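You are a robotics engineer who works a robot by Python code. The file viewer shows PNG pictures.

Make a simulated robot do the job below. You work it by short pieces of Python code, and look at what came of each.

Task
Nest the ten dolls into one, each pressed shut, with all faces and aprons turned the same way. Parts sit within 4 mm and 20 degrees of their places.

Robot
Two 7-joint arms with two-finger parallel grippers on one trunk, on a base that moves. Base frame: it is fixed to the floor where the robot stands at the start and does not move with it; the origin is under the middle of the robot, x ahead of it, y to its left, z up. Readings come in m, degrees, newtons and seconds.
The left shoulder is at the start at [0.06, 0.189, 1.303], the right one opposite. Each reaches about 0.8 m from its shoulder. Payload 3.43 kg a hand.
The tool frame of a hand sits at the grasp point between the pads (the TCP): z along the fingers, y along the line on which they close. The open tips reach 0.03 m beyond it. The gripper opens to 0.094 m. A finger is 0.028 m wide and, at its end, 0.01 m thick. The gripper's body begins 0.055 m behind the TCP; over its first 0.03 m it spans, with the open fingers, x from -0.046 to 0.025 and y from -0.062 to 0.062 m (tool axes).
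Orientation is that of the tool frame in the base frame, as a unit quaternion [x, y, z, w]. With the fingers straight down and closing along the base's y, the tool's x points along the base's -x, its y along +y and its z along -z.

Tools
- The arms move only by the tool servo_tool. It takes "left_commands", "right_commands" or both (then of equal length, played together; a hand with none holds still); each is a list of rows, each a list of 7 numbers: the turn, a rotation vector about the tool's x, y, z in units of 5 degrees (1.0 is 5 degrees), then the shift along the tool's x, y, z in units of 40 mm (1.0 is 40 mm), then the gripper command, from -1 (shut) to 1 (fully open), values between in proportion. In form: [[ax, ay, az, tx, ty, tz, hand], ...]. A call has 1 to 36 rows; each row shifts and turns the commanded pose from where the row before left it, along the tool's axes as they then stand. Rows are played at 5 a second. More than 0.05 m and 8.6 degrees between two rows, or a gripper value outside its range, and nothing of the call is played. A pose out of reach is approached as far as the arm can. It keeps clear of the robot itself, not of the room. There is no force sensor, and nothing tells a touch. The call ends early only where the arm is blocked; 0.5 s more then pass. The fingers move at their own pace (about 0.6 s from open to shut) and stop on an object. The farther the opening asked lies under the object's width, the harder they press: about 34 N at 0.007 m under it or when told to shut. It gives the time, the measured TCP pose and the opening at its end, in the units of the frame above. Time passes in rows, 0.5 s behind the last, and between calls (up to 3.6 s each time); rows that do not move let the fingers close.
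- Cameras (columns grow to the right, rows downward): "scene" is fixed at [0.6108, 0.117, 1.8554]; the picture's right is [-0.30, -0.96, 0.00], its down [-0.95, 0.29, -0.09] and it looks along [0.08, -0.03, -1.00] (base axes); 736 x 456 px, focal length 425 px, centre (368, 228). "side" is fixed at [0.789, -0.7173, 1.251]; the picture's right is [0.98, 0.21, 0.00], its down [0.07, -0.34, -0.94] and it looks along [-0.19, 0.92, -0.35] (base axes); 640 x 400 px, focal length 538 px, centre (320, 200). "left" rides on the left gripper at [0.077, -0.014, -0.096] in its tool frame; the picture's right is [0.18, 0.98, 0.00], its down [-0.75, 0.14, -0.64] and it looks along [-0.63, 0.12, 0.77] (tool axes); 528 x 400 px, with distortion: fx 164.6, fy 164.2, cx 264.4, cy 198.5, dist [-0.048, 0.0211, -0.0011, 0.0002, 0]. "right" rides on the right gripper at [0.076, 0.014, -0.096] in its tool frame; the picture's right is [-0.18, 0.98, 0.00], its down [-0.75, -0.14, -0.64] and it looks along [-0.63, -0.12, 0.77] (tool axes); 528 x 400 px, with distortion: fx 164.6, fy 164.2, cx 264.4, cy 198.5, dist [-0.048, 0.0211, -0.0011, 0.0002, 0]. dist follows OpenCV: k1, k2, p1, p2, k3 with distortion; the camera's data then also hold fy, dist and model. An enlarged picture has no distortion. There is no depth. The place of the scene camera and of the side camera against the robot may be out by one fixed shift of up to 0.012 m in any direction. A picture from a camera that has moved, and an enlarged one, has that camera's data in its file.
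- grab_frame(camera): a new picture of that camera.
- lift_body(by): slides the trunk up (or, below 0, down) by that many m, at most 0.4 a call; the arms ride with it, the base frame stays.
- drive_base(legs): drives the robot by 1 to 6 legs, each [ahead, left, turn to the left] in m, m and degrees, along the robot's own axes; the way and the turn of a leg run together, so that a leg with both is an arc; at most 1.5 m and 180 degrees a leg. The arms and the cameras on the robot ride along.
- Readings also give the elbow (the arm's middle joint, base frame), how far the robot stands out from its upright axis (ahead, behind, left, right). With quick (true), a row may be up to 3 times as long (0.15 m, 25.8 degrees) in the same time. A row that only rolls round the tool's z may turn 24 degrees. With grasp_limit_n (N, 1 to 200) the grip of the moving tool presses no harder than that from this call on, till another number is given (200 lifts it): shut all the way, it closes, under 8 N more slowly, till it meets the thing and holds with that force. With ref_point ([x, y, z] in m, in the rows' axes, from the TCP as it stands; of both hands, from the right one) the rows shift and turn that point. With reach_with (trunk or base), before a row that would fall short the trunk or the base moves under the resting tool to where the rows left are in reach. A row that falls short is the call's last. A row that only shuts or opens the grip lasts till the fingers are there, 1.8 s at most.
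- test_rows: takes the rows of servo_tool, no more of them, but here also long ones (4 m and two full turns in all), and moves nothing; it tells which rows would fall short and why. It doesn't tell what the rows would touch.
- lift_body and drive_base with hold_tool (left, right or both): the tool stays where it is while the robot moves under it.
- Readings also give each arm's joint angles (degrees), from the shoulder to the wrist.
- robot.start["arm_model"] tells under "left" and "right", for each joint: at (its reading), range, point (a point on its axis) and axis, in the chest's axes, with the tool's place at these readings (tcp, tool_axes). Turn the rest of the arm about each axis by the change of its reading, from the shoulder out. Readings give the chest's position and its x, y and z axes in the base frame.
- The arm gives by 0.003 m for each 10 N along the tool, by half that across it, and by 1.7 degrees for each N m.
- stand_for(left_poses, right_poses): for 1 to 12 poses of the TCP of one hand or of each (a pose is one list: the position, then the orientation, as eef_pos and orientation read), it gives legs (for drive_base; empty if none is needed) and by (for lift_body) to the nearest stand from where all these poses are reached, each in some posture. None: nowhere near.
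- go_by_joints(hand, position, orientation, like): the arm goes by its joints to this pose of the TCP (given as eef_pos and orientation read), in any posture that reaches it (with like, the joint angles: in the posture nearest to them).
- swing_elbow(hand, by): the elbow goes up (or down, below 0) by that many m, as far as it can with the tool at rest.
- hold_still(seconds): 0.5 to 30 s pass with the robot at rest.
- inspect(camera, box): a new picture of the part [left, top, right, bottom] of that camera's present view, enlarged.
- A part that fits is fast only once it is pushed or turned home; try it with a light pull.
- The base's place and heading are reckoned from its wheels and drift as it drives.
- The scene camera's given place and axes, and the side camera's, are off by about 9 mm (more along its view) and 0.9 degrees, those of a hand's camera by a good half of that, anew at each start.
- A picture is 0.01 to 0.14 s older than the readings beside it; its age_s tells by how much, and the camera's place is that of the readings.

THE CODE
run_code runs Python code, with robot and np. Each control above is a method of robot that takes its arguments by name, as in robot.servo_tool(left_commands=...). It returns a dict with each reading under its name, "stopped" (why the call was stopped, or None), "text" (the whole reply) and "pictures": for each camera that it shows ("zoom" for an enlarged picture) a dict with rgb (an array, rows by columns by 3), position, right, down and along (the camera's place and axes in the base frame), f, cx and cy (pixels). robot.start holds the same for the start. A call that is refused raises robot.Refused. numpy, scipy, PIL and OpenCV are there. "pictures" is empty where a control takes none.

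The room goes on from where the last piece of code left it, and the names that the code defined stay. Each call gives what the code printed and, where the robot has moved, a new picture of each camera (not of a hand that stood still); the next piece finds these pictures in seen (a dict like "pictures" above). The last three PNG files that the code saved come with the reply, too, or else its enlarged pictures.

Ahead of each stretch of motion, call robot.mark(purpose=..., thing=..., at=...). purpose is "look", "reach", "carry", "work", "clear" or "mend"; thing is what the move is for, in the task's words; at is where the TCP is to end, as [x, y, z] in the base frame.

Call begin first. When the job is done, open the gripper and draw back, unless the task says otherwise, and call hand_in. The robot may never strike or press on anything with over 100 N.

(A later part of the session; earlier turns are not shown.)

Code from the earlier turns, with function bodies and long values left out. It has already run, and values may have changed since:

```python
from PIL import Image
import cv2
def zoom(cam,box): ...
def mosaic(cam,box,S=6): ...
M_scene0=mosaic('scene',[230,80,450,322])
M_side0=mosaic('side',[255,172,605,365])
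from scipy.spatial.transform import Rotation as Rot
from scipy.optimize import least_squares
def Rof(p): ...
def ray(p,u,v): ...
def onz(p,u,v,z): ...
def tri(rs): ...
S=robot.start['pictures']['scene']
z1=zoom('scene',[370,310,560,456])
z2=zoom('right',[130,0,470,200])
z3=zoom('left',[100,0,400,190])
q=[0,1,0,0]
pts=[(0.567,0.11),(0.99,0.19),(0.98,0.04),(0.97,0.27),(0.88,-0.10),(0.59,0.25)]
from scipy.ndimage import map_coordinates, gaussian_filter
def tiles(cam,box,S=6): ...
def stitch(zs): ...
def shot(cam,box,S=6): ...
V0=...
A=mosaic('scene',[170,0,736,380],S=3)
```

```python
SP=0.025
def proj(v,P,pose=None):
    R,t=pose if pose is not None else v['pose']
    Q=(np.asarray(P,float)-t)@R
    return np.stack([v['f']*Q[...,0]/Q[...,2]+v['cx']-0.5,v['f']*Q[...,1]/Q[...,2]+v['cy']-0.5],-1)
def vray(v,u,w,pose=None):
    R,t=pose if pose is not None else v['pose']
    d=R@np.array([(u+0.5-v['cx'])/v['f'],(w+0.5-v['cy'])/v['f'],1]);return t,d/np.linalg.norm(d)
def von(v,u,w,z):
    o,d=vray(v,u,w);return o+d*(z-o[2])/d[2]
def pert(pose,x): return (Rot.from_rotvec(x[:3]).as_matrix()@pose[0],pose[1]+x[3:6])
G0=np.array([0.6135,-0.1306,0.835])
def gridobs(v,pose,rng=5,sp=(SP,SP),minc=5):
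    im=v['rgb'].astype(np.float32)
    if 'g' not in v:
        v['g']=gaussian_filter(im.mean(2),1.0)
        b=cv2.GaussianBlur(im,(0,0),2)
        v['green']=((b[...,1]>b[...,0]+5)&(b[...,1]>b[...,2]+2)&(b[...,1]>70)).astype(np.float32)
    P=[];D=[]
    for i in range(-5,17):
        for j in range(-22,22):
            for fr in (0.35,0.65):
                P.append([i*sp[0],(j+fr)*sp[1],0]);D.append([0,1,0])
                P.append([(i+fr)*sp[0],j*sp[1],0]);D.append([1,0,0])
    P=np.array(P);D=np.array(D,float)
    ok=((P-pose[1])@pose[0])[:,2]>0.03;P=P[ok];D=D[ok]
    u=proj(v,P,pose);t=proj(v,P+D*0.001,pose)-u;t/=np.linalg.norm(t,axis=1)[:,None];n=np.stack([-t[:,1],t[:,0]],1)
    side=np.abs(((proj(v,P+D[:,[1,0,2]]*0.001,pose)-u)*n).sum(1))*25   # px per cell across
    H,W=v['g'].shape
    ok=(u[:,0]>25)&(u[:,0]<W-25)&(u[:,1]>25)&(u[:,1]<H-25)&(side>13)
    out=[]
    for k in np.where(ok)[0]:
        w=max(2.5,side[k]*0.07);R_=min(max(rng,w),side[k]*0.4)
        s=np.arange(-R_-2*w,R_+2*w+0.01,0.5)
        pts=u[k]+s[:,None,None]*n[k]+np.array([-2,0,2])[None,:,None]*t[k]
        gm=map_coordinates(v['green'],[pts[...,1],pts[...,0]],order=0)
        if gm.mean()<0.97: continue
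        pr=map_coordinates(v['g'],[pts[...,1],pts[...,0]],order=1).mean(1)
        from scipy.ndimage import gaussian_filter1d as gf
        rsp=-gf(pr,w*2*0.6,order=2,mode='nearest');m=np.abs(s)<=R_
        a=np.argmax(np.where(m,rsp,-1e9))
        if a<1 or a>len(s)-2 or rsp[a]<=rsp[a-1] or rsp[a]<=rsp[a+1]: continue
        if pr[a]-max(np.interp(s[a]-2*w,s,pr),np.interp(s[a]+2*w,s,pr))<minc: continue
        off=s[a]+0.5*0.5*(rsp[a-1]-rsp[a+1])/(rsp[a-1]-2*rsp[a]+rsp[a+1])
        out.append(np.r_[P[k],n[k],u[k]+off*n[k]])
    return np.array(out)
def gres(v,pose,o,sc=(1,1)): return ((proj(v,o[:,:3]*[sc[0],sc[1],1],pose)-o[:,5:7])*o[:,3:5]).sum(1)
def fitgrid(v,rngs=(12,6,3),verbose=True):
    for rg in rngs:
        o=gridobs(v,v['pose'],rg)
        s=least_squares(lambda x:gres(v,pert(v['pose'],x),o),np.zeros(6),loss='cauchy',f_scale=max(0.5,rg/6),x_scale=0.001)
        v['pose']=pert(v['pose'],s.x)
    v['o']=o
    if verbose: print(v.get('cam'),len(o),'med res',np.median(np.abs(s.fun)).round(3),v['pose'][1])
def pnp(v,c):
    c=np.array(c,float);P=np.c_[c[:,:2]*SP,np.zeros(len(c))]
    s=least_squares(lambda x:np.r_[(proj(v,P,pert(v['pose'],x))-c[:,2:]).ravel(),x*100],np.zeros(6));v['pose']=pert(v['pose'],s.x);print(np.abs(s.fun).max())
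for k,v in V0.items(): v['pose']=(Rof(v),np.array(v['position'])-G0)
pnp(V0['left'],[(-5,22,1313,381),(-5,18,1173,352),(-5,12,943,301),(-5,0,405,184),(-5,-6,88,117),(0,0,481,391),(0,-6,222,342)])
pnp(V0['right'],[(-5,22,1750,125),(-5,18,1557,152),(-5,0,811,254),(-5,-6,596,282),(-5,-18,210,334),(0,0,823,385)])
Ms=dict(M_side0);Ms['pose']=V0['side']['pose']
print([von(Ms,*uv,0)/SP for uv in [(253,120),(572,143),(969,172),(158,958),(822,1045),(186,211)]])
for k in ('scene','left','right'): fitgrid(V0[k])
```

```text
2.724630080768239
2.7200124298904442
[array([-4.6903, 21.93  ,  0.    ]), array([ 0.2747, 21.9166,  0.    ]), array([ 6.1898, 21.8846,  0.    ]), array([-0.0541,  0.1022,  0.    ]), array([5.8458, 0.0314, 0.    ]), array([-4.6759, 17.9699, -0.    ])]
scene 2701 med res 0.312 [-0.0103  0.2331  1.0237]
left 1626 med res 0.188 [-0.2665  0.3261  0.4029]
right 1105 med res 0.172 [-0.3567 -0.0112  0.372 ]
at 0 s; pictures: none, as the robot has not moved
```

```python
pnp(Ms,[(-5,22,253,120),(0,22,572,143),(6,22,969,172),(0,0,158,958),(6,0,822,1045),(-5,18,186,211)])
V0['side']['pose']=Ms['pose'];fitgrid(V0['side'],(6,4,3))
# aspect of the grid
ks=list(V0)
def f(x): return np.concatenate([gres(V0[k],pert(V0[k]['pose'],x[6*i:6*i+6]),V0[k]['o'],(1+x[24],1)) for i,k in enumerate(ks)])
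s=least_squares(f,np.zeros(25),loss='cauchy',f_scale=0.5,x_scale=0.001);print('aspect',s.x[24],np.median(np.abs(s.fun)))
for i,k in enumerate(ks):
    v=V0[k];p=pert(v['pose'],s.x[6*i:6*i+6])
    print(k,'given-fit pos',np.array(v['position'])-p[1],'rot',np.degrees(Rot.from_matrix(Rof(v)@p[0].T).as_rotvec()))
    r=gres(v,p,v['o'],(1+s.x[24],1))
    o=v['o']
    if k=='scene':
        for ax in (0,1):
            m=np.abs(o[:,ax]/SP-np.round(o[:,ax]/SP))<0.01
            print([ (int(i_),round(float(np.median(r[m&(np.round(o[:,ax]/SP)==i_)])),2)) for i_ in np.unique(np.round(o[m,ax]/SP))])
```

```text
2.388383277145124
side 893 med res 0.235 [ 0.1917 -0.5931  0.4217]
aspect -0.00389967394519431 0.1666669719992882
scene given-fit pos [ 0.6194 -0.119   0.835 ] rot [-0.5226  0.3828  0.0934]
[(-5, 0.06), (-4, -0.23), (-3, -0.03), (-2, 0.61), (-1, 0.27), (0, -0.03), (1, -0.32), (2, -0.13), (3, 0.49), (4, 0.16), (5, -0.13), (6, -0.41), (7, -0.26), (8, 0.36), (9, 0.07), (10, 0.25), (11, -0.5), (12, -0.37), (13, 0.27), (14, -0.0), (15, 0.18), (16, -0.15)]
[(-22, 0.08), (-21, 0.13), (-20, -0.31), (-19, -0.32), (-18, 0.34), (-17, 0.24), (-16, -0.53), (-15, -0.1), (-14, 0.03), (-13, 0.27), (-12, 0.1), (-11, 0.02), (-10, -0.4), (-9, 0.0), (-8, 0.38), (-7, -0.36), (-6, -0.16), (-5, 0.11), (-4, 0.52), (-3, 0.08), (-2, 0.11), (-1, -0.26), (0, 0.1), (1, 0.24), (2, -0.34), (3, -0.21), (4, -0.18), (5, 0.52), (6, 0.32), (7, -0.03), (8, -0.01), (9, 0.13), (10, 0.31), (11, -0.32), (12, 0.03), (13, -0.34), (14, 0.39), (15, 0.48), (16, -0.35), (17, -0.08), (18, 0.13), (19, 0.59), (20, -0.23), (21, 0.18)]
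side given-fit pos [ 0.5987 -0.1258  0.8319] rot [ 0.0254 -0.2669 -0.8936]
left given-fit pos [ 0.6122 -0.1064  0.826 ] rot [-0.0459 -0.409  -1.6218]
right given-fit pos [ 0.6026 -0.1052  0.8268] rot [ 0.319   0.2832 -1.4077]
at 0 s; pictures: none, as the robot has not moved
```

```python
def gidx(o):
    isx=np.abs(o[:,0]/SP-np.round(o[:,0]/SP))<0.01
    return isx,np.round(o[:,0]/SP).astype(int)+5,np.round(o[:,1]/SP).astype(int)+22
LX=np.zeros(23);LY=np.zeros(45);ASP=1+s.x[24]
def gP(o,LX_,LY_,asp):
    isx,i,j=gidx(o);P=o[:,:3].copy();P[:,0]*=asp
    P[:,0]+=np.where(isx,LX_[np.clip(i,0,22)],0);P[:,1]+=np.where(~isx,LY_[np.clip(j,0,44)],0);return P
def gres2(v,pose,o,P): return ((proj(v,P,pose)-o[:,5:7])*o[:,3:5]).sum(1)
def f(x):
    lx,ly=x[25:48],x[48:93]
    return np.concatenate([gres2(V0[k],pert(V0[k]['pose'],x[6*i:6*i+6]),V0[k]['o'],gP(V0[k]['o'],lx,ly,1+x[24])) for i,k in enumerate(ks)]+[x[25:]*1000])
s=least_squares(f,np.zeros(93),loss='cauchy',f_scale=0.3,x_scale=0.001);print(s.x[24],np.median(np.abs(s.fun)))
LX,LY,ASP=s.x[25:48],s.x[48:93],1+s.x[24];print(LX*1000,LY*1000)
for i,k in enumerate(ks):
    v=V0[k];v['pose']=pert(v['pose'],s.x[6*i:6*i+6])
    print(k,np.array(v['position'])-v['pose'][1],np.degrees(Rot.from_matrix(Rof(v)@v['pose'][0].T).as_rotvec()))
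def fitgrid(v,rngs=(12,6,3),verbose=True):
    for rg in rngs:
        o=gridobs(v,v['pose'],rg,sp=(SP,SP));P=gP(o,LX,LY,ASP)
        s=least_squares(lambda x:gres2(v,pert(v['pose'],x),o,P),np.zeros(6),loss='cauchy',f_scale=max(0.3,rg/8),x_scale=0.001)
        v['pose']=pert(v['pose'],s.x)
    v['o']=o
    if verbose: print(v.get('cam'),len(o),'med res',np.median(np.abs(s.fun)).round(3),v['pose'][1])
Sc=M_scene0;Sd=M_side0;Sc['pose']=V0['scene']['pose'];Sd['pose']=V0['side']['pose'];Sc['cam']='scene';Sd['cam']='side'
Lf=shot('left',[185,140,310,245],6);Lf['pose']=V0['left']['pose']
Rt=shot('right',[370,165,470,240],6);Rt['pose']=V0['right']['pose']
# rim centres of bottoms (scene px, side px, rim radius scene px)
Bpx={1:((1149,268),(1422,800),107),2:((550,513),(1273,330),99),3:((235,312),(1655,254),88),4:((806,362),(1407,551),75),5:((582,173),(1795,500),64),6:((517,784),(936,308),57),7:((701,964),(634,362),46),8:((914,681),(878,579),34),9:((879,1214),(232,411),24)}
for k,(a,b,r) in Bpx.items():
    p,e=tri([vray(Sc,*a),vray(Sd,*b)]);print('B',k,p*1000,round(e[0]*1000,2),'r',r*((p-Sc['pose'][1])@Sc['pose'][0][:,2])/Sc['f']*1000)
Tpx={1:((430,1005),(728,58)),2:((913,985),(474,272)),3:((718,682),(970,289)),4:((705,1203),(368,189)),5:((262,548),(1338,184)),6:((765,145),(1807,582)),7:((513,1267),(418,179)),8:((426,348),(1568,381)),9:((403,197),(1815,441)),10:((604,887),(782,346))}
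for k,(a,b) in Tpx.items():
    p,e=tri([vray(Sc,*a),vray(Sd,*b)]);print('T',k,p*1000,round(e[0]*1000,2))
print(tri([vray(Sc,605,890),vray(Sd,781,424)]))
Image.fromarray(Lf['rgb']).save('a.png')
zz=shot('side',[195,0,270,95],6);Image.fromarray(zz['rgb']).save('b.png')
zz2=shot('side',[0,10,105,165],6);Image.fromarray(zz2['rgb']).save('c.png')
```

```text
-0.0039183448747438215 0.014346702058680216
[-0.0291  0.1462  0.0258 -0.3562 -0.1533  0.0289  0.1983  0.086  -0.294  -0.0956  0.0721  0.2417  0.1471 -0.2319 -0.0524 -0.1647  0.3034  0.2243 -0.1785
 -0.0049 -0.1189  0.0848  0.    ] [ 0.0867  0.105  -0.1602 -0.1815  0.2337  0.1588 -0.3182 -0.064   0.0195  0.165   0.0556 -0.0074 -0.2526 -0.0156  0.2005 -0.2363 -0.1208  0.0281  0.2864
  0.0135  0.0289 -0.1925  0.0316  0.1113 -0.2374 -0.1584 -0.1448  0.2735  0.1583 -0.0359 -0.0397  0.0577  0.1738 -0.2098 -0.013  -0.2225  0.2053  0.2327
 -0.2279 -0.0804  0.0372  0.309  -0.1626  0.0712  0.    ]
scene [ 0.6193 -0.1188  0.835 ] [-0.5299  0.3795  0.0944]
side [ 0.5987 -0.1259  0.8319] [ 0.0266 -0.2758 -0.8958]
left [ 0.6122 -0.1064  0.826 ] [-0.048  -0.4122 -1.6217]
right [ 0.6026 -0.1051  0.8267] [ 0.314   0.277  -1.4091]
B 1 [269.4938  29.9582  58.106 ] 0.01 r 41.35009716481939
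B 2 [246.3476 278.7819  58.6587] 0.26 r 37.999950429035046
B 3 [360.6571 373.0911  54.2491] 0.09 r 34.2251690380685
B 4 [276.4016 166.7518  48.622 ] 0.24 r 29.21357516302568
B 5 [377.5568 228.0731  43.6691] 0.04 r 25.25218580000752
B 6 [151.7805 322.5405  39.0877] 1.43 r 22.110986632237356
B 7 [ 65.5654 275.2857  33.4585] 0.07 r 17.82125555115886
B 8 [147.0057 162.84    28.4162] 0.36 r 13.359702539788103
B 9 [-47.1805 238.2061  23.3114] 0.07 r 9.304848184128446
T 1 [ 77.5408 371.1383  97.3415] 1.79
T 2 [ 31.5148 201.506   88.6571] 0.6
T 3 [161.8187 236.6131  80.6717] 1.17
T 4 [-21.2089 298.4495  72.563 ] 1.12
T 5 [266.7864 387.6264  63.6997] 1.44
T 6 [364.8048 156.5673  54.4978] 2.19
T 7 [-22.8957 376.6064  46.9625] 1.2
T 8 [330.3194 307.3503  38.2902] 0.17
T 9 [395.941  299.1972  29.5271] 0.64
T 10 [106.0298 302.7333  30.5999] 0.32
(array([0.1072, 0.3044, 0.0043]), [np.float64(0.00031674088329684873), np.float64(0.00031674088329680916)])
at 0 s; pictures: a.png, b.png, c.png
```

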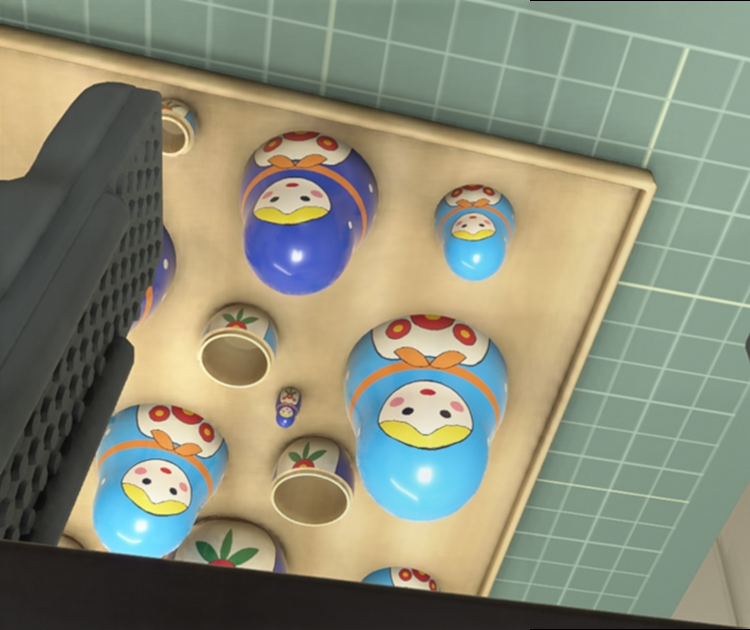

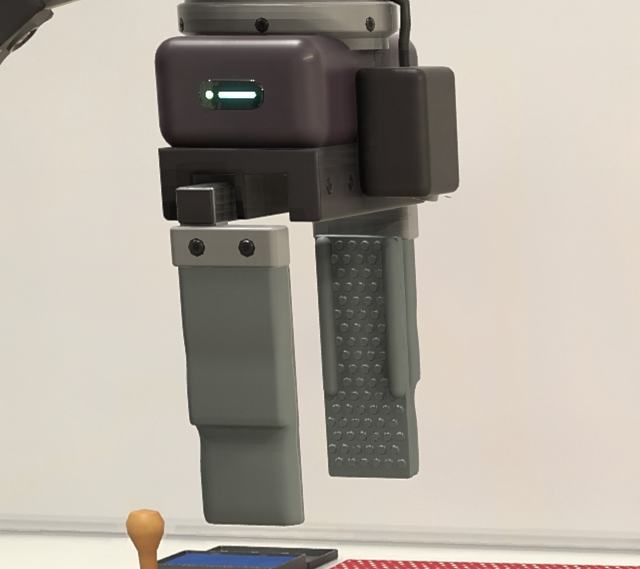

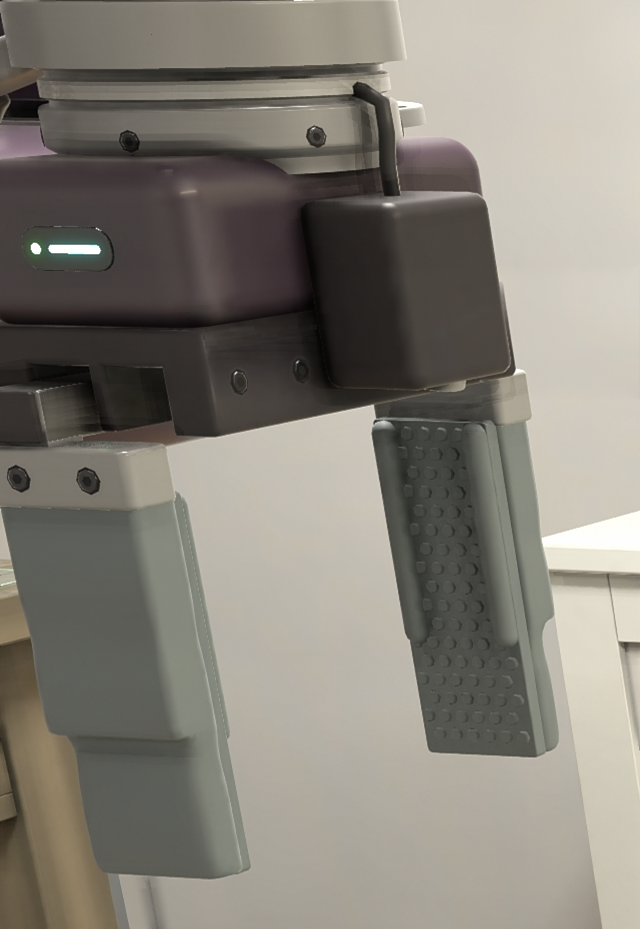

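```python
from scipy.interpolate import CubicSpline
UK=np.array([0,0.1,0.2,0.3,0.4,0.5,0.6,0.7,0.8,0.9,1.0])
PT=np.array([1,0.99,0.95,0.87,0.78,0.73,0.72,0.70,0.63,0.48,0.0])
def topprof(R,H,pt=None,n=40):
    pt=PT if pt is None else pt
    cs=CubicSpline(UK,pt**2);u=np.sin(np.linspace(0.02,np.pi/2*0.985,n))
    r=np.sqrt(np.maximum(cs(u),1e-6));dr=cs(u,1)/(2*r)*R/H
    nn=np.hypot(1,dr);return np.stack([r*R,u*H,1/nn,-dr/nn],1)
def sil(prof,pos,C,Ro=np.eye(3)):
    """contour points and 3D normals; valid flag"""
    c=Ro.T@(C-pos);rho=np.hypot(c[0],c[1]);pc=np.arctan2(c[1],c[0])
    r,z,nr,nz=prof.T;cs=(nr*r+nz*(z-c[2]))/(nr*rho);ok=np.abs(cs)<0.995;a=np.arccos(np.clip(cs,-1,1))
    ph=np.r_[pc+a,pc-a];r,z,nr,nz,ok=[np.r_[w,w] for w in (r,z,nr,nz,ok)]
    P=np.stack([r*np.cos(ph),r*np.sin(ph),z],1);N=np.stack([nr*np.cos(ph),nr*np.sin(ph),nz],1)
    return P@Ro.T+pos,N@Ro.T,ok
def circ(r,z,pos,C,Ro=np.eye(3),a=np.linspace(-np.pi,np.pi,48,endpoint=False)):
    c=Ro.T@(C-pos);ph=np.arctan2(c[1],c[0])+a
    P=np.stack([r*np.cos(ph),r*np.sin(ph),z+0*ph],1);T=np.stack([-np.sin(ph),np.cos(ph),0*ph],1)
    P=P@Ro.T+pos;T=T@Ro.T;N=np.cross(T,P-C);N/=np.linalg.norm(N,axis=1)[:,None]
    sg=np.sign(((P-(pos+Ro@[0,0,z]))*N).sum(1));return P,N*sg[:,None],np.ones(len(P),bool)
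def imn(v,P,N):
    u=proj(v,P);d=P-v['pose'][1];T=np.cross(N,d);T/=np.linalg.norm(T,axis=1)[:,None]
    t=proj(v,P+T*1e-4)-u;t/=np.linalg.norm(t,axis=1)[:,None];n=np.stack([-t[:,1],t[:,0]],1)
    n*=np.sign(((proj(v,P+N*1e-4)-u)*n).sum(1))[:,None];return u,n
def blueness(v):
    if 'bl' not in v:
        im=v['rgb'].astype(np.float32);v['bl']=gaussian_filter(im[...,2]-im[...,0],0.7)
    return v['bl']
def edges(v,u,n,rg,ch,thr):
    s=np.arange(-rg-1,rg+1.01,0.5);t=np.stack([-n[:,1],n[:,0]],1)
    pts=u[:,None,None,:]+s[None,:,None,None]*n[:,None,None,:]+np.array([-1,0,1])[None,None,:,None]*t[:,None,None,:]
    pr=map_coordinates(ch,[pts[...,1],pts[...,0]],order=1,mode='nearest').mean(2)
    g=-(pr[:,4:]-pr[:,:-4]);ss=s[2:-2];a=g.argmax(1);k=np.arange(len(u))
    ok=(a>0)&(a<len(ss)-1)&(g[k,a]>thr);a=np.clip(a,1,len(ss)-2)
    off=ss[a]+0.25*(g[k,a-1]-g[k,a+1])/np.minimum(g[k,a-1]-2*g[k,a]+g[k,a+1],-1e-6)
    H,W=ch.shape;ok&=(u[:,0]>rg+2)&(u[:,0]<W-rg-3)&(u[:,1]>rg+2)&(u[:,1]<H-rg-3)
    return u+off[:,None]*n,ok
ZT=0.0045
T={k:None for k in range(1,10)}
for k in T:
    p,_=tri([vray(Sc,*Tpx[k][0]),vray(Sd,*Tpx[k][1])]);T[k]=np.array([p[0],p[1],0.0435-0.0041*(k-1),0.092-0.0084*(k-1)])
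def topmodel(v,x,pt,zt):
    pos=np.array([x[0],x[1],zt]);C=v['pose'][1]
    a=sil(topprof(x[2],x[3],pt),pos,C);b=circ(x[2],0,pos,C,a=np.linspace(-1.1,1.1,20))
    return [np.concatenate([i,j]) for i,j in zip(a,b)]
views=[Sc,Sd,Lf,Rt]
def draw(v,items,fn,crop=None,sc=1):
    im=v['rgb'].copy()
    if sc!=1: im=cv2.resize(im,None,fx=sc,fy=sc,interpolation=cv2.INTER_CUBIC)
    for u,col in items:
        for p in u:
            if np.all(np.abs(p)<1e4): cv2.circle(im,(int(round(((p[0]+0.5)*sc-0.5)*16)),int(round(((p[1]+0.5)*sc-0.5)*16))),16,col,-1,cv2.LINE_AA,4)
    if crop is not None: im=im[max(0,int(crop[1]*sc)):int(crop[3]*sc),max(0,int(crop[0]*sc)):int(crop[2]*sc)]
    Image.fromarray(im).save(fn)
for rg in (12,8,5,3,2):
    obs={}
    for k in T:
        for vi,v in enumerate(views):
            P,N,ok=topmodel(v,T[k],PT,ZT);u,n=imn(v,P,N);e,ok2=edges(v,u,n,rg,blueness(v),25);obs[k,vi]=(e,n,ok&ok2)
    def f(x):
        pt=np.r_[1,x[36:45],0];out=[]
        for (k,vi),(e,n,ok) in obs.items():
            if ok.sum(): 
                P,N,_=topmodel(views[vi],x[4*k-4:4*k],pt,x[45]);out.append(((proj(views[vi],P)-e)*n).sum(1)[ok])
        return np.concatenate(out)
    x0=np.r_[np.concatenate([T[k] for k in T]),PT[1:10],ZT]
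    s=least_squares(f,x0,loss='cauchy',f_scale=rg/5,x_scale=np.r_[[0.001]*36,[0.02]*9,0.001],max_nfev=15)
    for k in T:T[k]=s.x[4*k-4:4*k]
    PT=np.r_[1,s.x[36:45],0];ZT=s.x[45]
print(PT,ZT,np.median(np.abs(s.fun)))
for k in T: print(k,T[k]*1000,[obs[k,i][2].sum() for i in range(4)])
for vi,fn in ((1,'a.png'),(0,'b.png')):
    v=views[vi];draw(v,[(proj(v,(m:=topmodel(v,T[k],PT,ZT))[0][m[2]]),(255,0,0)) for k in T],fn)
```

```text
[1.     0.9844 0.9571 0.8812 0.8233 0.7693 0.7483 0.7184 0.6432 0.4866 0.    ] 0.004976961445678541 0.2739151647238982
1 [ 80.2447 374.6159  44.1381  91.0877] [np.int64(13), np.int64(59), np.int64(56), np.int64(36)]
2 [ 32.1048 200.2347  39.8431  82.9172] [np.int64(1), np.int64(48), np.int64(18), np.int64(0)]
3 [164.905  237.0443  35.6811  74.4873] [np.int64(17), np.int64(64), np.int64(60), np.int64(0)]
4 [-21.9432 300.7317  31.5057  65.9879] [np.int64(2), np.int64(25), np.int64(50), np.int64(41)]
5 [270.6338 389.8756  26.7701  58.0019] [np.int64(27), np.int64(45), np.int64(9), np.int64(0)]
6 [367.4959 156.1725  22.6746  48.8236] [np.int64(20), np.int64(24), np.int64(0), np.int64(0)]
7 [-23.81   378.6884  19.1695  40.7982] [np.int64(26), np.int64(35), np.int64(57), np.int64(68)]
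8 [332.3834 308.238   14.8083  32.7271] [np.int64(41), np.int64(60), np.int64(0), np.int64(0)]
9 [397.6096 300.2799  10.8239  24.1444] [np.int64(60), np.int64(31), np.int64(0), np.int64(0)]
at 0 s; pictures: b.png
```

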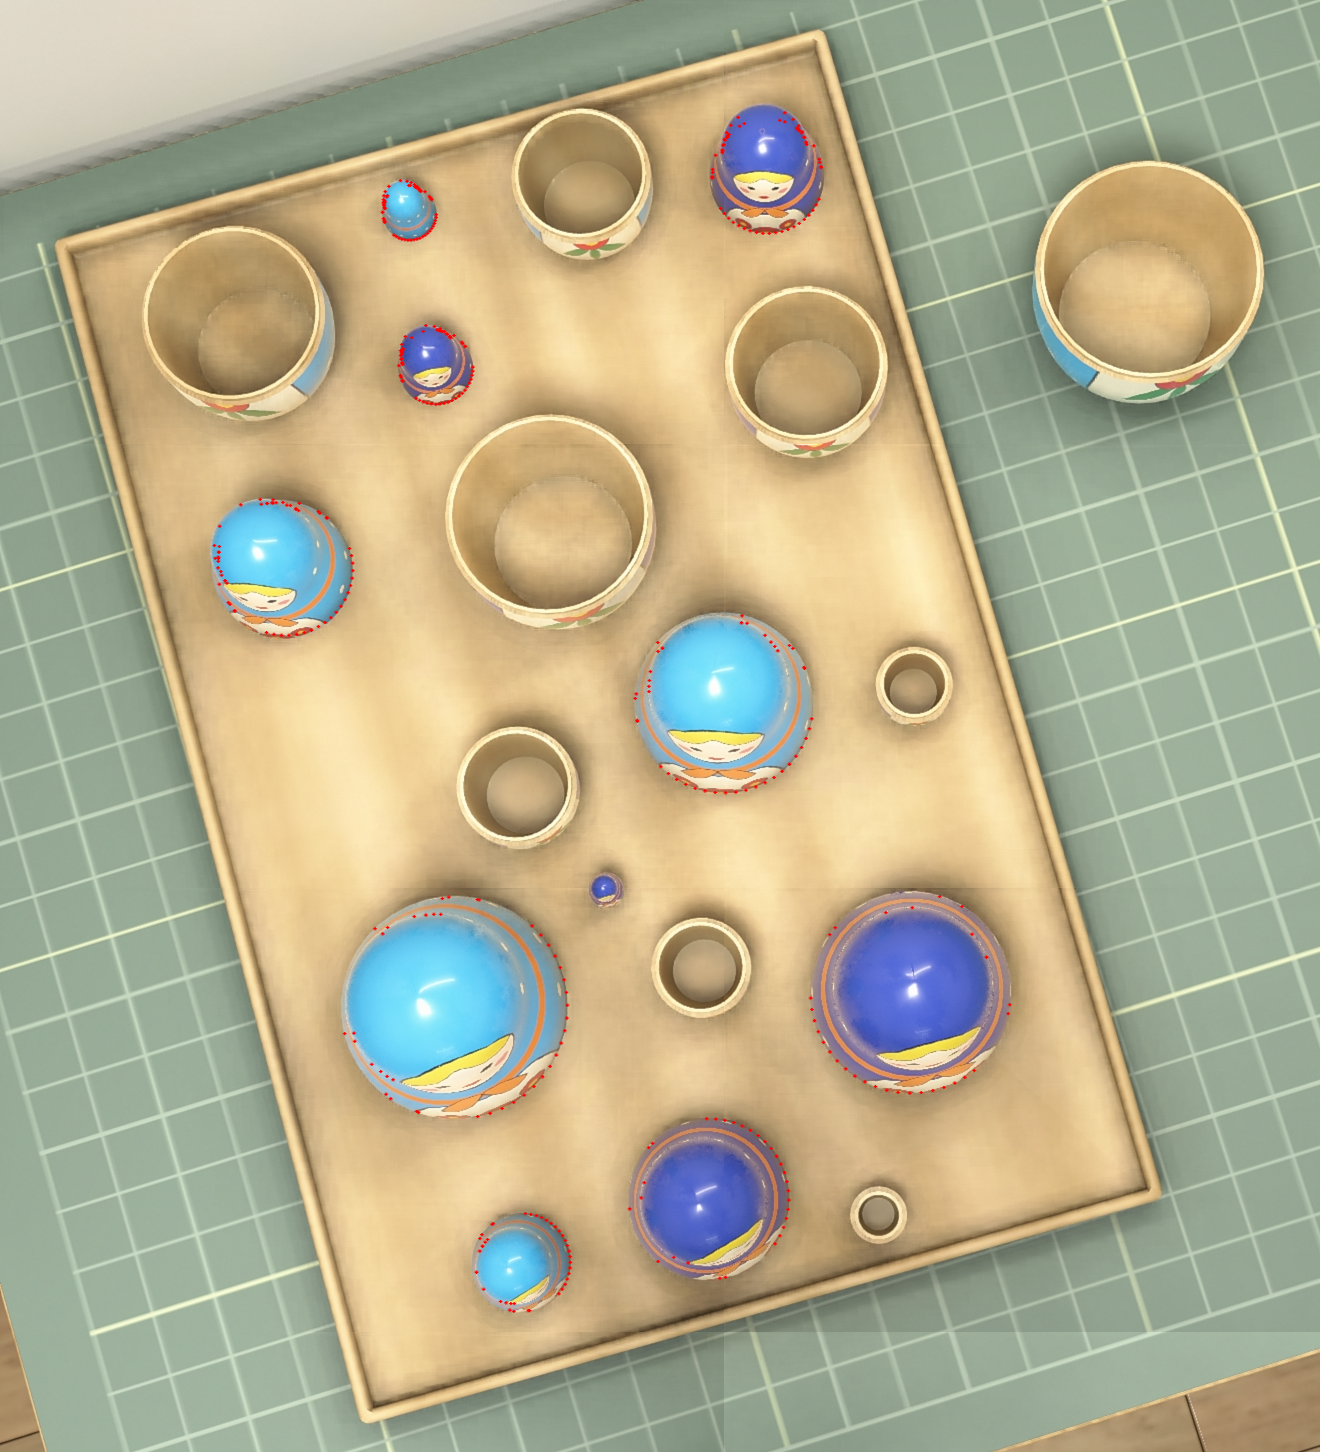

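View /workdir/runs/start0/a.png

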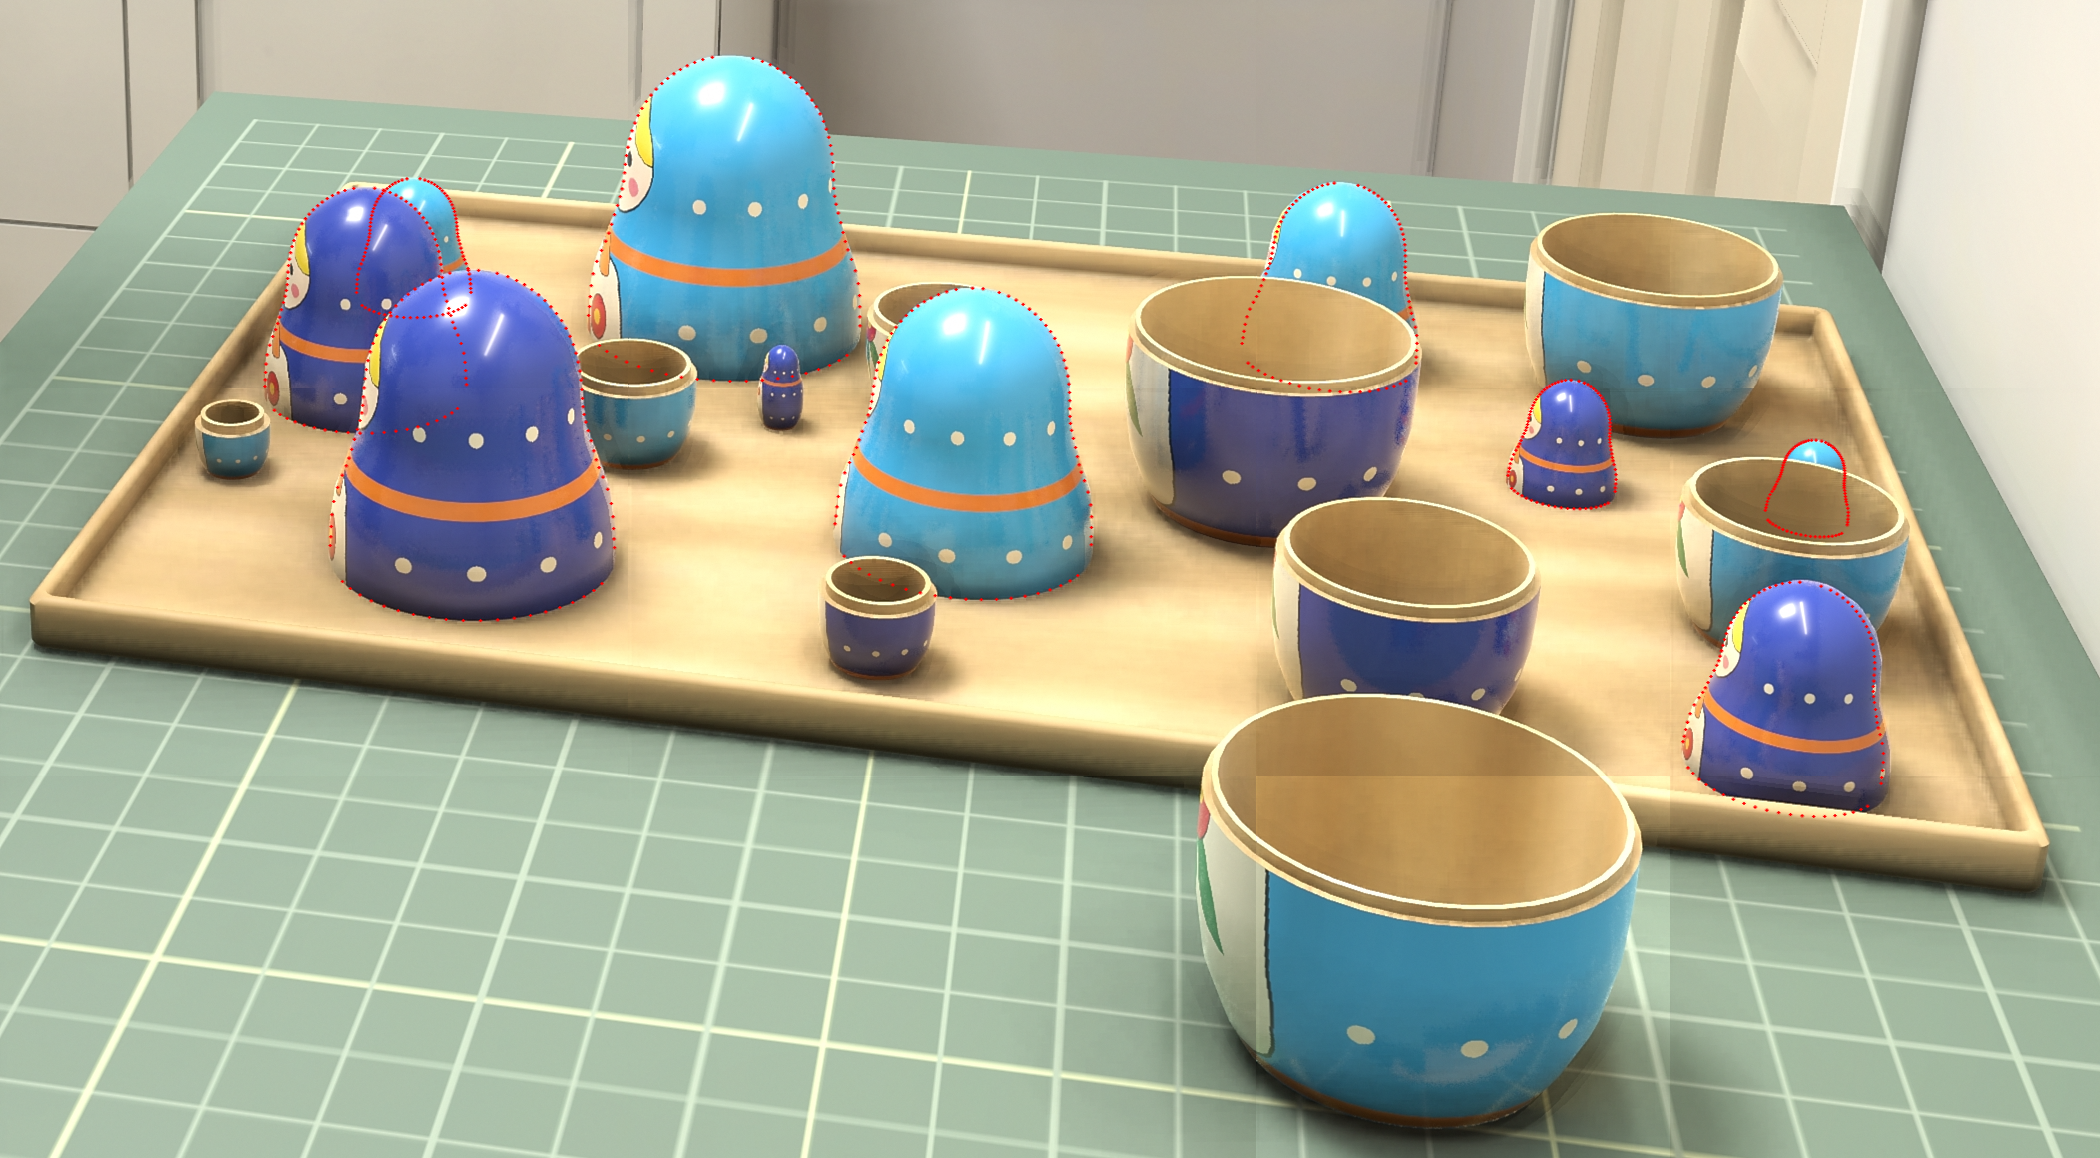

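```python
def crop(v,c,h,sc,w=None):
    w=w or h;x,y=int(c[0]),int(c[1]);im=np.pad(v['rgb'],((h,h),(w,w),(0,0)))[y:y+2*h,x:x+2*w]
    return cv2.resize(im,None,fx=sc,fy=sc,interpolation=cv2.INTER_CUBIC)
row1=np.hstack([crop(Sd,(232,435),60,4),crop(Sd,(878,612),80,3),crop(Sd,(781,388),60,4)])
row2=np.hstack([crop(Sd,(1240,800),60,4),crop(Sd,(1600,840),60,4),crop(Sd,(1420,900),60,4)])
row3=np.hstack([crop(Sc,(879,1214),40,6),crop(Sc,(914,684),48,5),crop(Sc,(605,890),30,8)])
Image.fromarray(np.vstack([row1,row2,row3])).save('a.png')
```

```text
at 0 s; pictures: a.png
```

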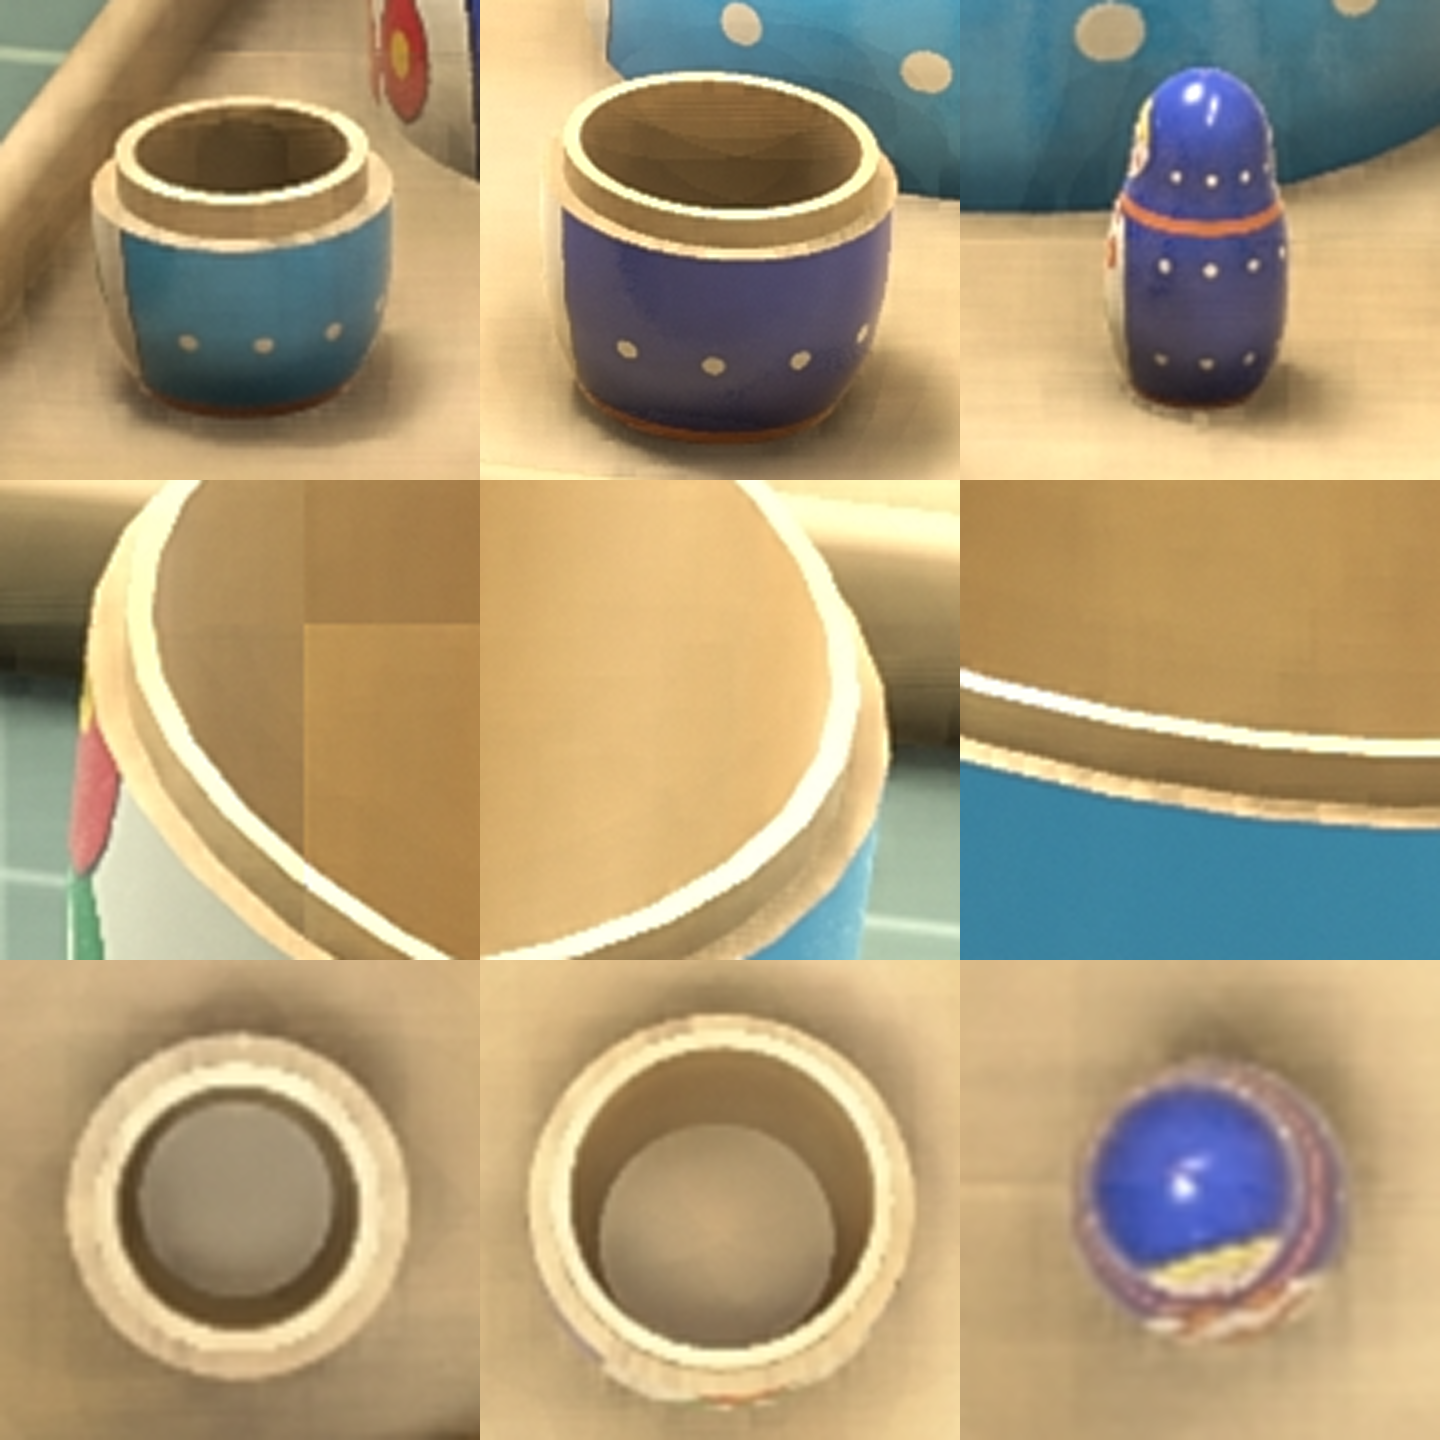

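```python
def gray(v):
    if 'gy' not in v: v['gy']=gaussian_filter(v['rgb'].astype(np.float32).mean(2),0.6)
    return v['gy']
RK={k:0.0441-0.004175*(k-1) for k in range(1,11)}
HT={k:0.0912-0.00838*(k-1) for k in range(1,11)}
B={}
for k,(a,b,r) in Bpx.items():
    p,_=tri([vray(Sc,*a),vray(Sd,*b)]);B[k]=np.r_[p,RK[k]-0.003]
def lipfit(vs,x,rgs=(6,4,2.5,2),free=(0,1,2,3),thr=20):
    x=x.copy();free=list(free)
    for rg in rgs:
        ob=[]
        for v in vs:
            P,N,ok=circ(x[3],0,x[:3],v['pose'][1],a=np.linspace(-np.pi,np.pi,90,endpoint=False));u,n=imn(v,P,N);e,ok=edges(v,u,n,rg,-gray(v),thr);ob.append((e,n,ok))
        def f(d):
            y=x.copy();y[free]+=d
            return np.concatenate([((proj(v,circ(y[3],0,y[:3],v['pose'][1],a=np.linspace(-np.pi,np.pi,90,endpoint=False))[0])-e)*n).sum(1)[ok] for v,(e,n,ok) in zip(vs,ob)])
        s=least_squares(f,np.zeros(len(free)),loss='cauchy',f_scale=rg/5,x_scale=0.001);x[free]+=s.x
    return x,np.median(np.abs(s.fun)),[int(o[2].sum()) for o in ob]
for k in B:
    B[k],m,c=lipfit([Sc,Sd]+([Lf] if k in(6,7,9) else []),B[k]);print(k,B[k]*1000,round(m,2),c,'wall',(RK[k]-B[k][3])*1000)
def cedges(v,u,n,rg,thr=12):
    if 'rgbf' not in v: v['rgbf']=[gaussian_filter(v['rgb'][...,c].astype(np.float32),0.7) for c in range(3)]
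    s=np.arange(-rg-1,rg+1.01,0.5);t=np.stack([-n[:,1],n[:,0]],1)
    pts=u[:,None,None,:]+s[None,:,None,None]*n[:,None,None,:]+np.array([-1,0,1])[None,None,:,None]*t[:,None,None,:]
    pr=np.stack([map_coordinates(ch,[pts[...,1],pts[...,0]],order=1,mode='nearest').mean(2) for ch in v['rgbf']],-1)
    g=np.linalg.norm(pr[:,4:]-pr[:,:-4],axis=-1);ss=s[2:-2];a=g.argmax(1);k=np.arange(len(u))
    ok=(a>0)&(a<len(ss)-1)&(g[k,a]>thr);a=np.clip(a,1,len(ss)-2)
    off=ss[a]+0.25*(g[k,a-1]-g[k,a+1])/np.minimum(g[k,a-1]-2*g[k,a]+g[k,a+1],-1e-6)
    H,W=v['rgb'].shape[:2];ok&=(u[:,0]>rg+2)&(u[:,0]<W-rg-3)&(u[:,1]>rg+2)&(u[:,1]<H-rg-3)
    return u+off[:,None]*n,ok
def topmodel(v,x,pt,zt,Ro=np.eye(3)):
    pos=np.array([x[0],x[1],zt]);C=v['pose'][1]
    c=C-pos;rho=np.hypot(c[0],c[1]); lim=np.arccos(np.clip((x[2]-0.12*c[2])/rho,-1,1))
    a=sil(topprof(x[2],x[3],pt),pos,C,Ro);aa=np.linspace(-np.pi,np.pi,48,endpoint=False);b=list(circ(x[2],0,pos,C,Ro,aa));b[2]=np.abs(aa)<lim*0.9
    return [np.concatenate([i,j]) for i,j in zip(a,b)]
T[6][0]+=0.0005
g=np.array([RK[1],0.004175,HT[1],0.00838])
for rg in (6,4,3,2,2):
    obs={}
    for k in T:
        T[k][2]=g[0]-g[1]*(k-1);T[k][3]=g[2]-g[3]*(k-1)
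        for vi,v in enumerate(views):
            P,N,ok=topmodel(v,T[k],PT,ZT);u,n=imn(v,P,N);e,ok2=(cedges(v,u,n,rg) if rg<4 else edges(v,u,n,rg,blueness(v),25));obs[k,vi]=(e,n,ok&ok2)
    def f(x):
        pt=np.r_[1,x[22:31],0];out=[]
        for (k,vi),(e,n,ok) in obs.items():
            if ok.sum(): 
                P,N,_=topmodel(views[vi],[x[2*k-2],x[2*k-1],x[18]-x[19]*(k-1),x[20]-x[21]*(k-1)],pt,x[31]);out.append(((proj(views[vi],P)-e)*n).sum(1)[ok])
        return np.concatenate(out)
    x0=np.r_[np.concatenate([T[k][:2] for k in T]),g,PT[1:10],ZT]
    s=least_squares(f,x0,loss='cauchy',f_scale=rg/5,x_scale=np.r_[[0.001]*22,[0.02]*9,0.001],max_nfev=15)
    for k in T:T[k][:2]=s.x[2*k-2:2*k]
    g=s.x[18:22];PT=np.r_[1,s.x[22:31],0];ZT=s.x[31]
print(g*1000,PT,ZT,np.median(np.abs(s.fun)))
for k in T: print(k,T[k]*1000,[int(obs[k,i][2].sum()) for i in range(4)])
draw(Sd,[(proj(Sd,(m:=topmodel(Sd,T[k],PT,ZT))[0][m[2]]),(255,0,0)) for k in T]+[(proj(Sd,circ(B[k][3],0,B[k][:3],Sd['pose'][1])[0]),(255,0,0)) for k in B],'a.png',crop=(1050,150,2000,930),sc=1.3)
```

```text
1 [268.7963  29.9585  59.2882  40.9795] 0.1 [90, 90] wall 3.1205010757704432
2 [246.3945 279.7418  59.0281  36.8223] 0.12 [90, 90] wall 3.102724008162076
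3 [361.1416 374.6894  53.8721  32.6942] 0.12 [90, 90] wall 3.055817838635254
4 [276.3848 166.9329  48.6876  28.5422] 0.07 [90, 90] wall 3.0327815339732873
5 [377.8799 228.8701  43.5105  24.408 ] 0.07 [90, 90] wall 2.9919887973143267
6 [153.2336 323.564   38.3036  20.2446] 0.12 [90, 40, 90] wall 2.9803823002989835
7 [ 64.6525 275.8567  33.1883  16.0856] 0.1 [90, 83, 90] wall 2.96439523206031
8 [146.5911 163.1383  27.9879  11.9826] 0.07 [90, 90] wall 2.892425857310626
9 [-47.354  238.5978  22.8384   7.8182] 0.08 [90, 90, 52] wall 2.881840053474466
[44.156   4.1541 91.2234  8.372 ] [1.     0.9867 0.9596 0.8785 0.8213 0.7684 0.7488 0.7212 0.6424 0.4849 0.    ] 0.005011177293498291 0.38766369306016735
1 [ 80.1727 374.5375  44.1648  91.2238] [37, 74, 73, 36]
2 [ 32.1057 200.2406  40.0097  82.8514] [40, 77, 17, 1]
3 [164.8872 237.0558  35.8546  74.4791] [36, 78, 69, 0]
4 [-21.8196 300.6447  31.6994  66.1067] [46, 56, 68, 51]
5 [270.2576 390.8728  27.5443  57.7344] [43, 62, 19, 0]
6 [368.2822 156.1688  23.3892  49.362 ] [55, 80, 0, 0]
7 [-23.8036 378.5517  19.234   40.9896] [42, 41, 73, 80]
8 [332.2539 308.3979  15.0789  32.6173] [58, 86, 0, 0]
9 [397.6342 300.2107  10.9238  24.2449] [64, 33, 0, 0]
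at 0 s; pictures: a.png
```

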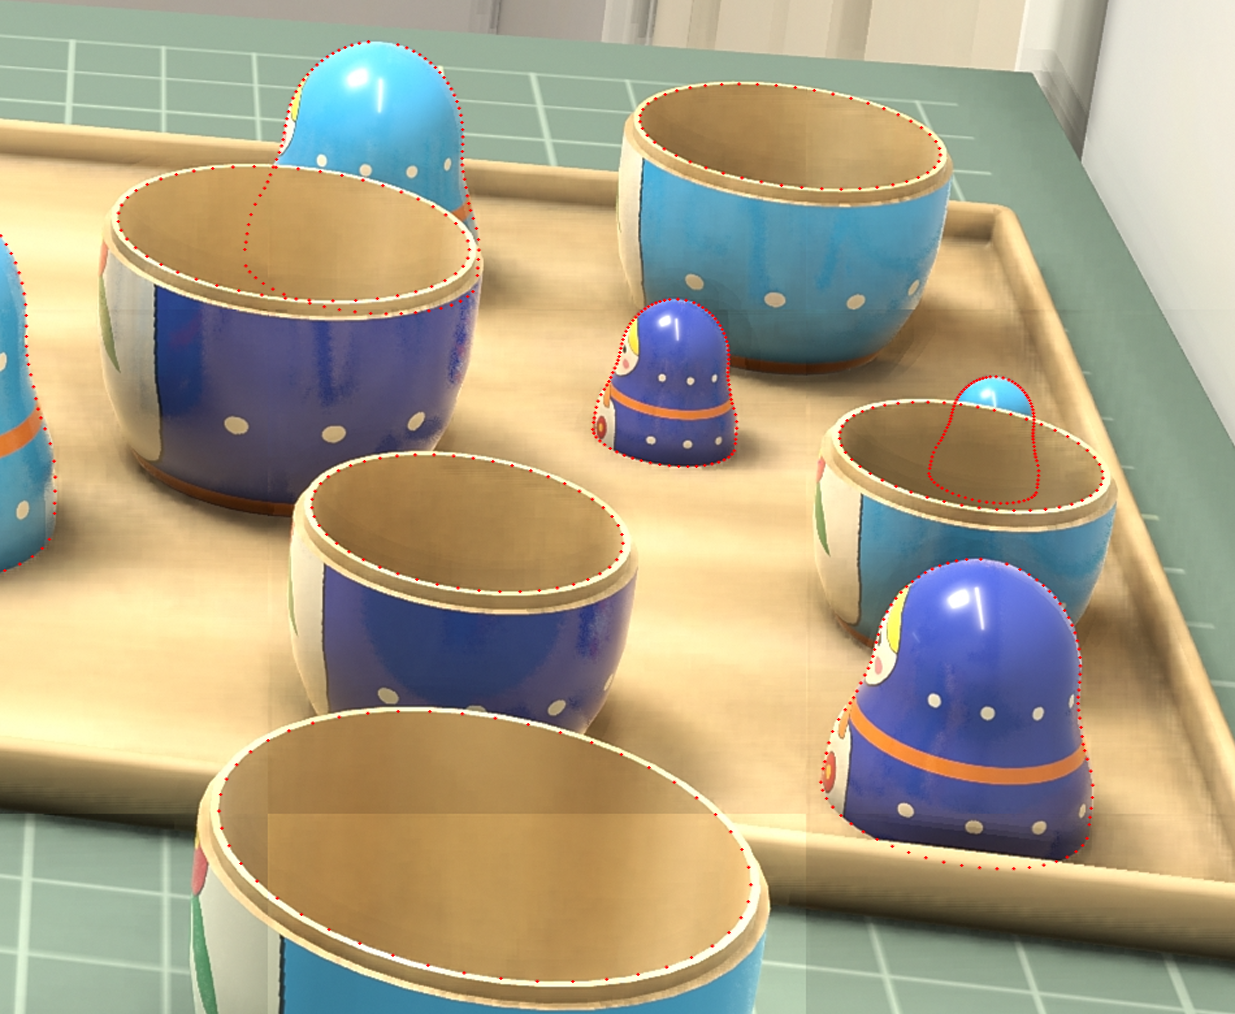

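```python
RK={k:g[0]-g[1]*(k-1) for k in range(1,11)};HT={k:g[2]-g[3]*(k-1) for k in range(1,11)}
LIP=0.003
HB={k:0.05925-0.005172*(k-1)-LIP for k in range(1,11)}
VK=np.array([0,0.2,0.4,0.6,0.8,1.0]);PB=np.array([0.68,0.84,0.94,0.985,1.0,1.0])
def botprof(R,H,pb=None,n=24):
    pb=PB if pb is None else pb
    cs=CubicSpline(VK,pb);u=np.linspace(0.03,0.97,n);dr=cs(u,1)*R/H;nn=np.hypot(1,dr)
    return np.stack([cs(u)*R,u*H,1/nn,-dr/nn],1)
def bpos(k): return np.array([B[k][0],B[k][1],0 if k==1 else ZT])
def botmodel(v,k,pb,pos=None):
    pos=bpos(k) if pos is None else pos;C=v['pose'][1]
    a=sil(botprof(RK[k],HB[k],pb),pos,C);b=circ(RK[k]*pb[0],0,pos,C,a=np.linspace(-0.9,0.9,12))
    return [np.concatenate([i,j]) for i,j in zip(a,b)]
for rg in (10,6,3,2):
    obs={}
    for k in (1,2,3,4,7,8,9):
        P,N,ok=botmodel(Sd,k,PB);u,n=imn(Sd,P,N);e,ok2=cedges(Sd,u,n,rg,20);obs[k]=(e,n,ok&ok2)
    s=least_squares(lambda x:np.concatenate([((proj(Sd,botmodel(Sd,k,x)[0])-e)*n).sum(1)[ok] for k,(e,n,ok) in obs.items()]),PB,loss='cauchy',f_scale=rg/5);PB=s.x
print(PB,np.median(np.abs(s.fun)))
# smallest doll
def dollmodel(v,k,pos,Ro=np.eye(3)):
    C=v['pose'][1];a=sil(botprof(RK[k],HB[k]),pos,C,Ro);b=sil(topprof(RK[k],HT[k]),pos+Ro@[0,0,HB[k]],C,Ro)
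    return [np.concatenate([i,j]) for i,j in zip(a,b)]
D10=np.array([0.1068,0.3040,ZT])
for rg in (6,3,2):
    ob=[]
    for v in (Sc,Sd,Lf):
        P,N,ok=dollmodel(v,10,D10);u,n=imn(v,P,N);e,ok2=edges(v,u,n,rg,blueness(v),15);ob.append((v,e,n,ok&ok2))
    s=least_squares(lambda x:np.concatenate([((proj(v,dollmodel(v,10,x)[0])-e)*n).sum(1)[ok] for v,e,n,ok in ob]),D10,loss='cauchy',f_scale=rg/5,x_scale=0.001);D10=s.x
print(D10*1000,np.median(np.abs(s.fun)),RK[10],HB[10],HT[10])
def surf(kind,k):
    if kind=='T': return topprof(RK[k],HT[k],n=60)
    if kind=='B': return botprof(RK[k],HB[k],n=60)
    a=botprof(RK[k],HB[k],n=24);b=topprof(RK[k],HT[k],n=36);b[:,1]+=HB[k];return np.vstack([a,b])
def unwrap(v,kind,k,pos,Ro=np.eye(3),ph=np.arange(-120,120.1,0.75),nz=70):
    pr=surf(kind,k);zz=np.linspace(pr[-1,1]*(0.92 if kind!='B' else 1),pr[0,1],nz)
    r,nr,nzz=[np.interp(zz,pr[:,1],pr[:,i])[:,None] for i in (0,2,3)];a=np.radians(180+ph)[None,:]
    P=np.stack([r*np.cos(a),r*np.sin(a),zz[:,None]+0*a],-1)@Ro.T+pos;N=np.stack([nr*np.cos(a),nr*np.sin(a),nzz+0*a],-1)@Ro.T
    d=v['pose'][1]-P;vis=(d*N).sum(-1)/np.linalg.norm(d,axis=-1);u=proj(v,P).astype(np.float32)
    im=cv2.remap(v['rgb'],u[...,0],u[...,1],cv2.INTER_LINEAR);im[vis<0.03]=0;return im
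def ticks(im,lab=''):
    im=im.copy()
    for d in range(-120,121,10):
        x=int((d+120)/0.75);cv2.line(im,(x,0),(x,10 if d%30==0 else 4),(255,0,0) if d==0 else (255,255,255),1)
    cv2.putText(im,lab,(2,im.shape[0]-4),0,0.5,(0,255,0),1);return im
rows=[]
for k in range(1,10): rows.append(np.hstack([ticks(unwrap(v,'T',k,np.r_[T[k][:2],ZT]),'T%d'%k) for v in (Sc,Sd,Lf,Rt)]))
rows.append(np.hstack([ticks(unwrap(v,'D',10,D10),'D10') for v in (Sc,Sd,Lf,Rt)]))
Image.fromarray(np.vstack(rows)).save('a.png')
rows=[np.hstack([ticks(unwrap(v,'B',k,bpos(k)),'B%d'%k) for v in (Sc,Sd,Lf)]) for k in range(1,10)]
Image.fromarray(np.vstack(rows)).save('b.png')
```

```text
[0.7416 0.873  0.9506 0.9763 0.9964 0.9988] 0.4243013598801214
[106.0504 303.4106   4.714 ] 0.27720001351312584 0.006769077222178538 0.009701999999999992 0.01587518450650345
at 0 s; pictures: a.png, b.png
```

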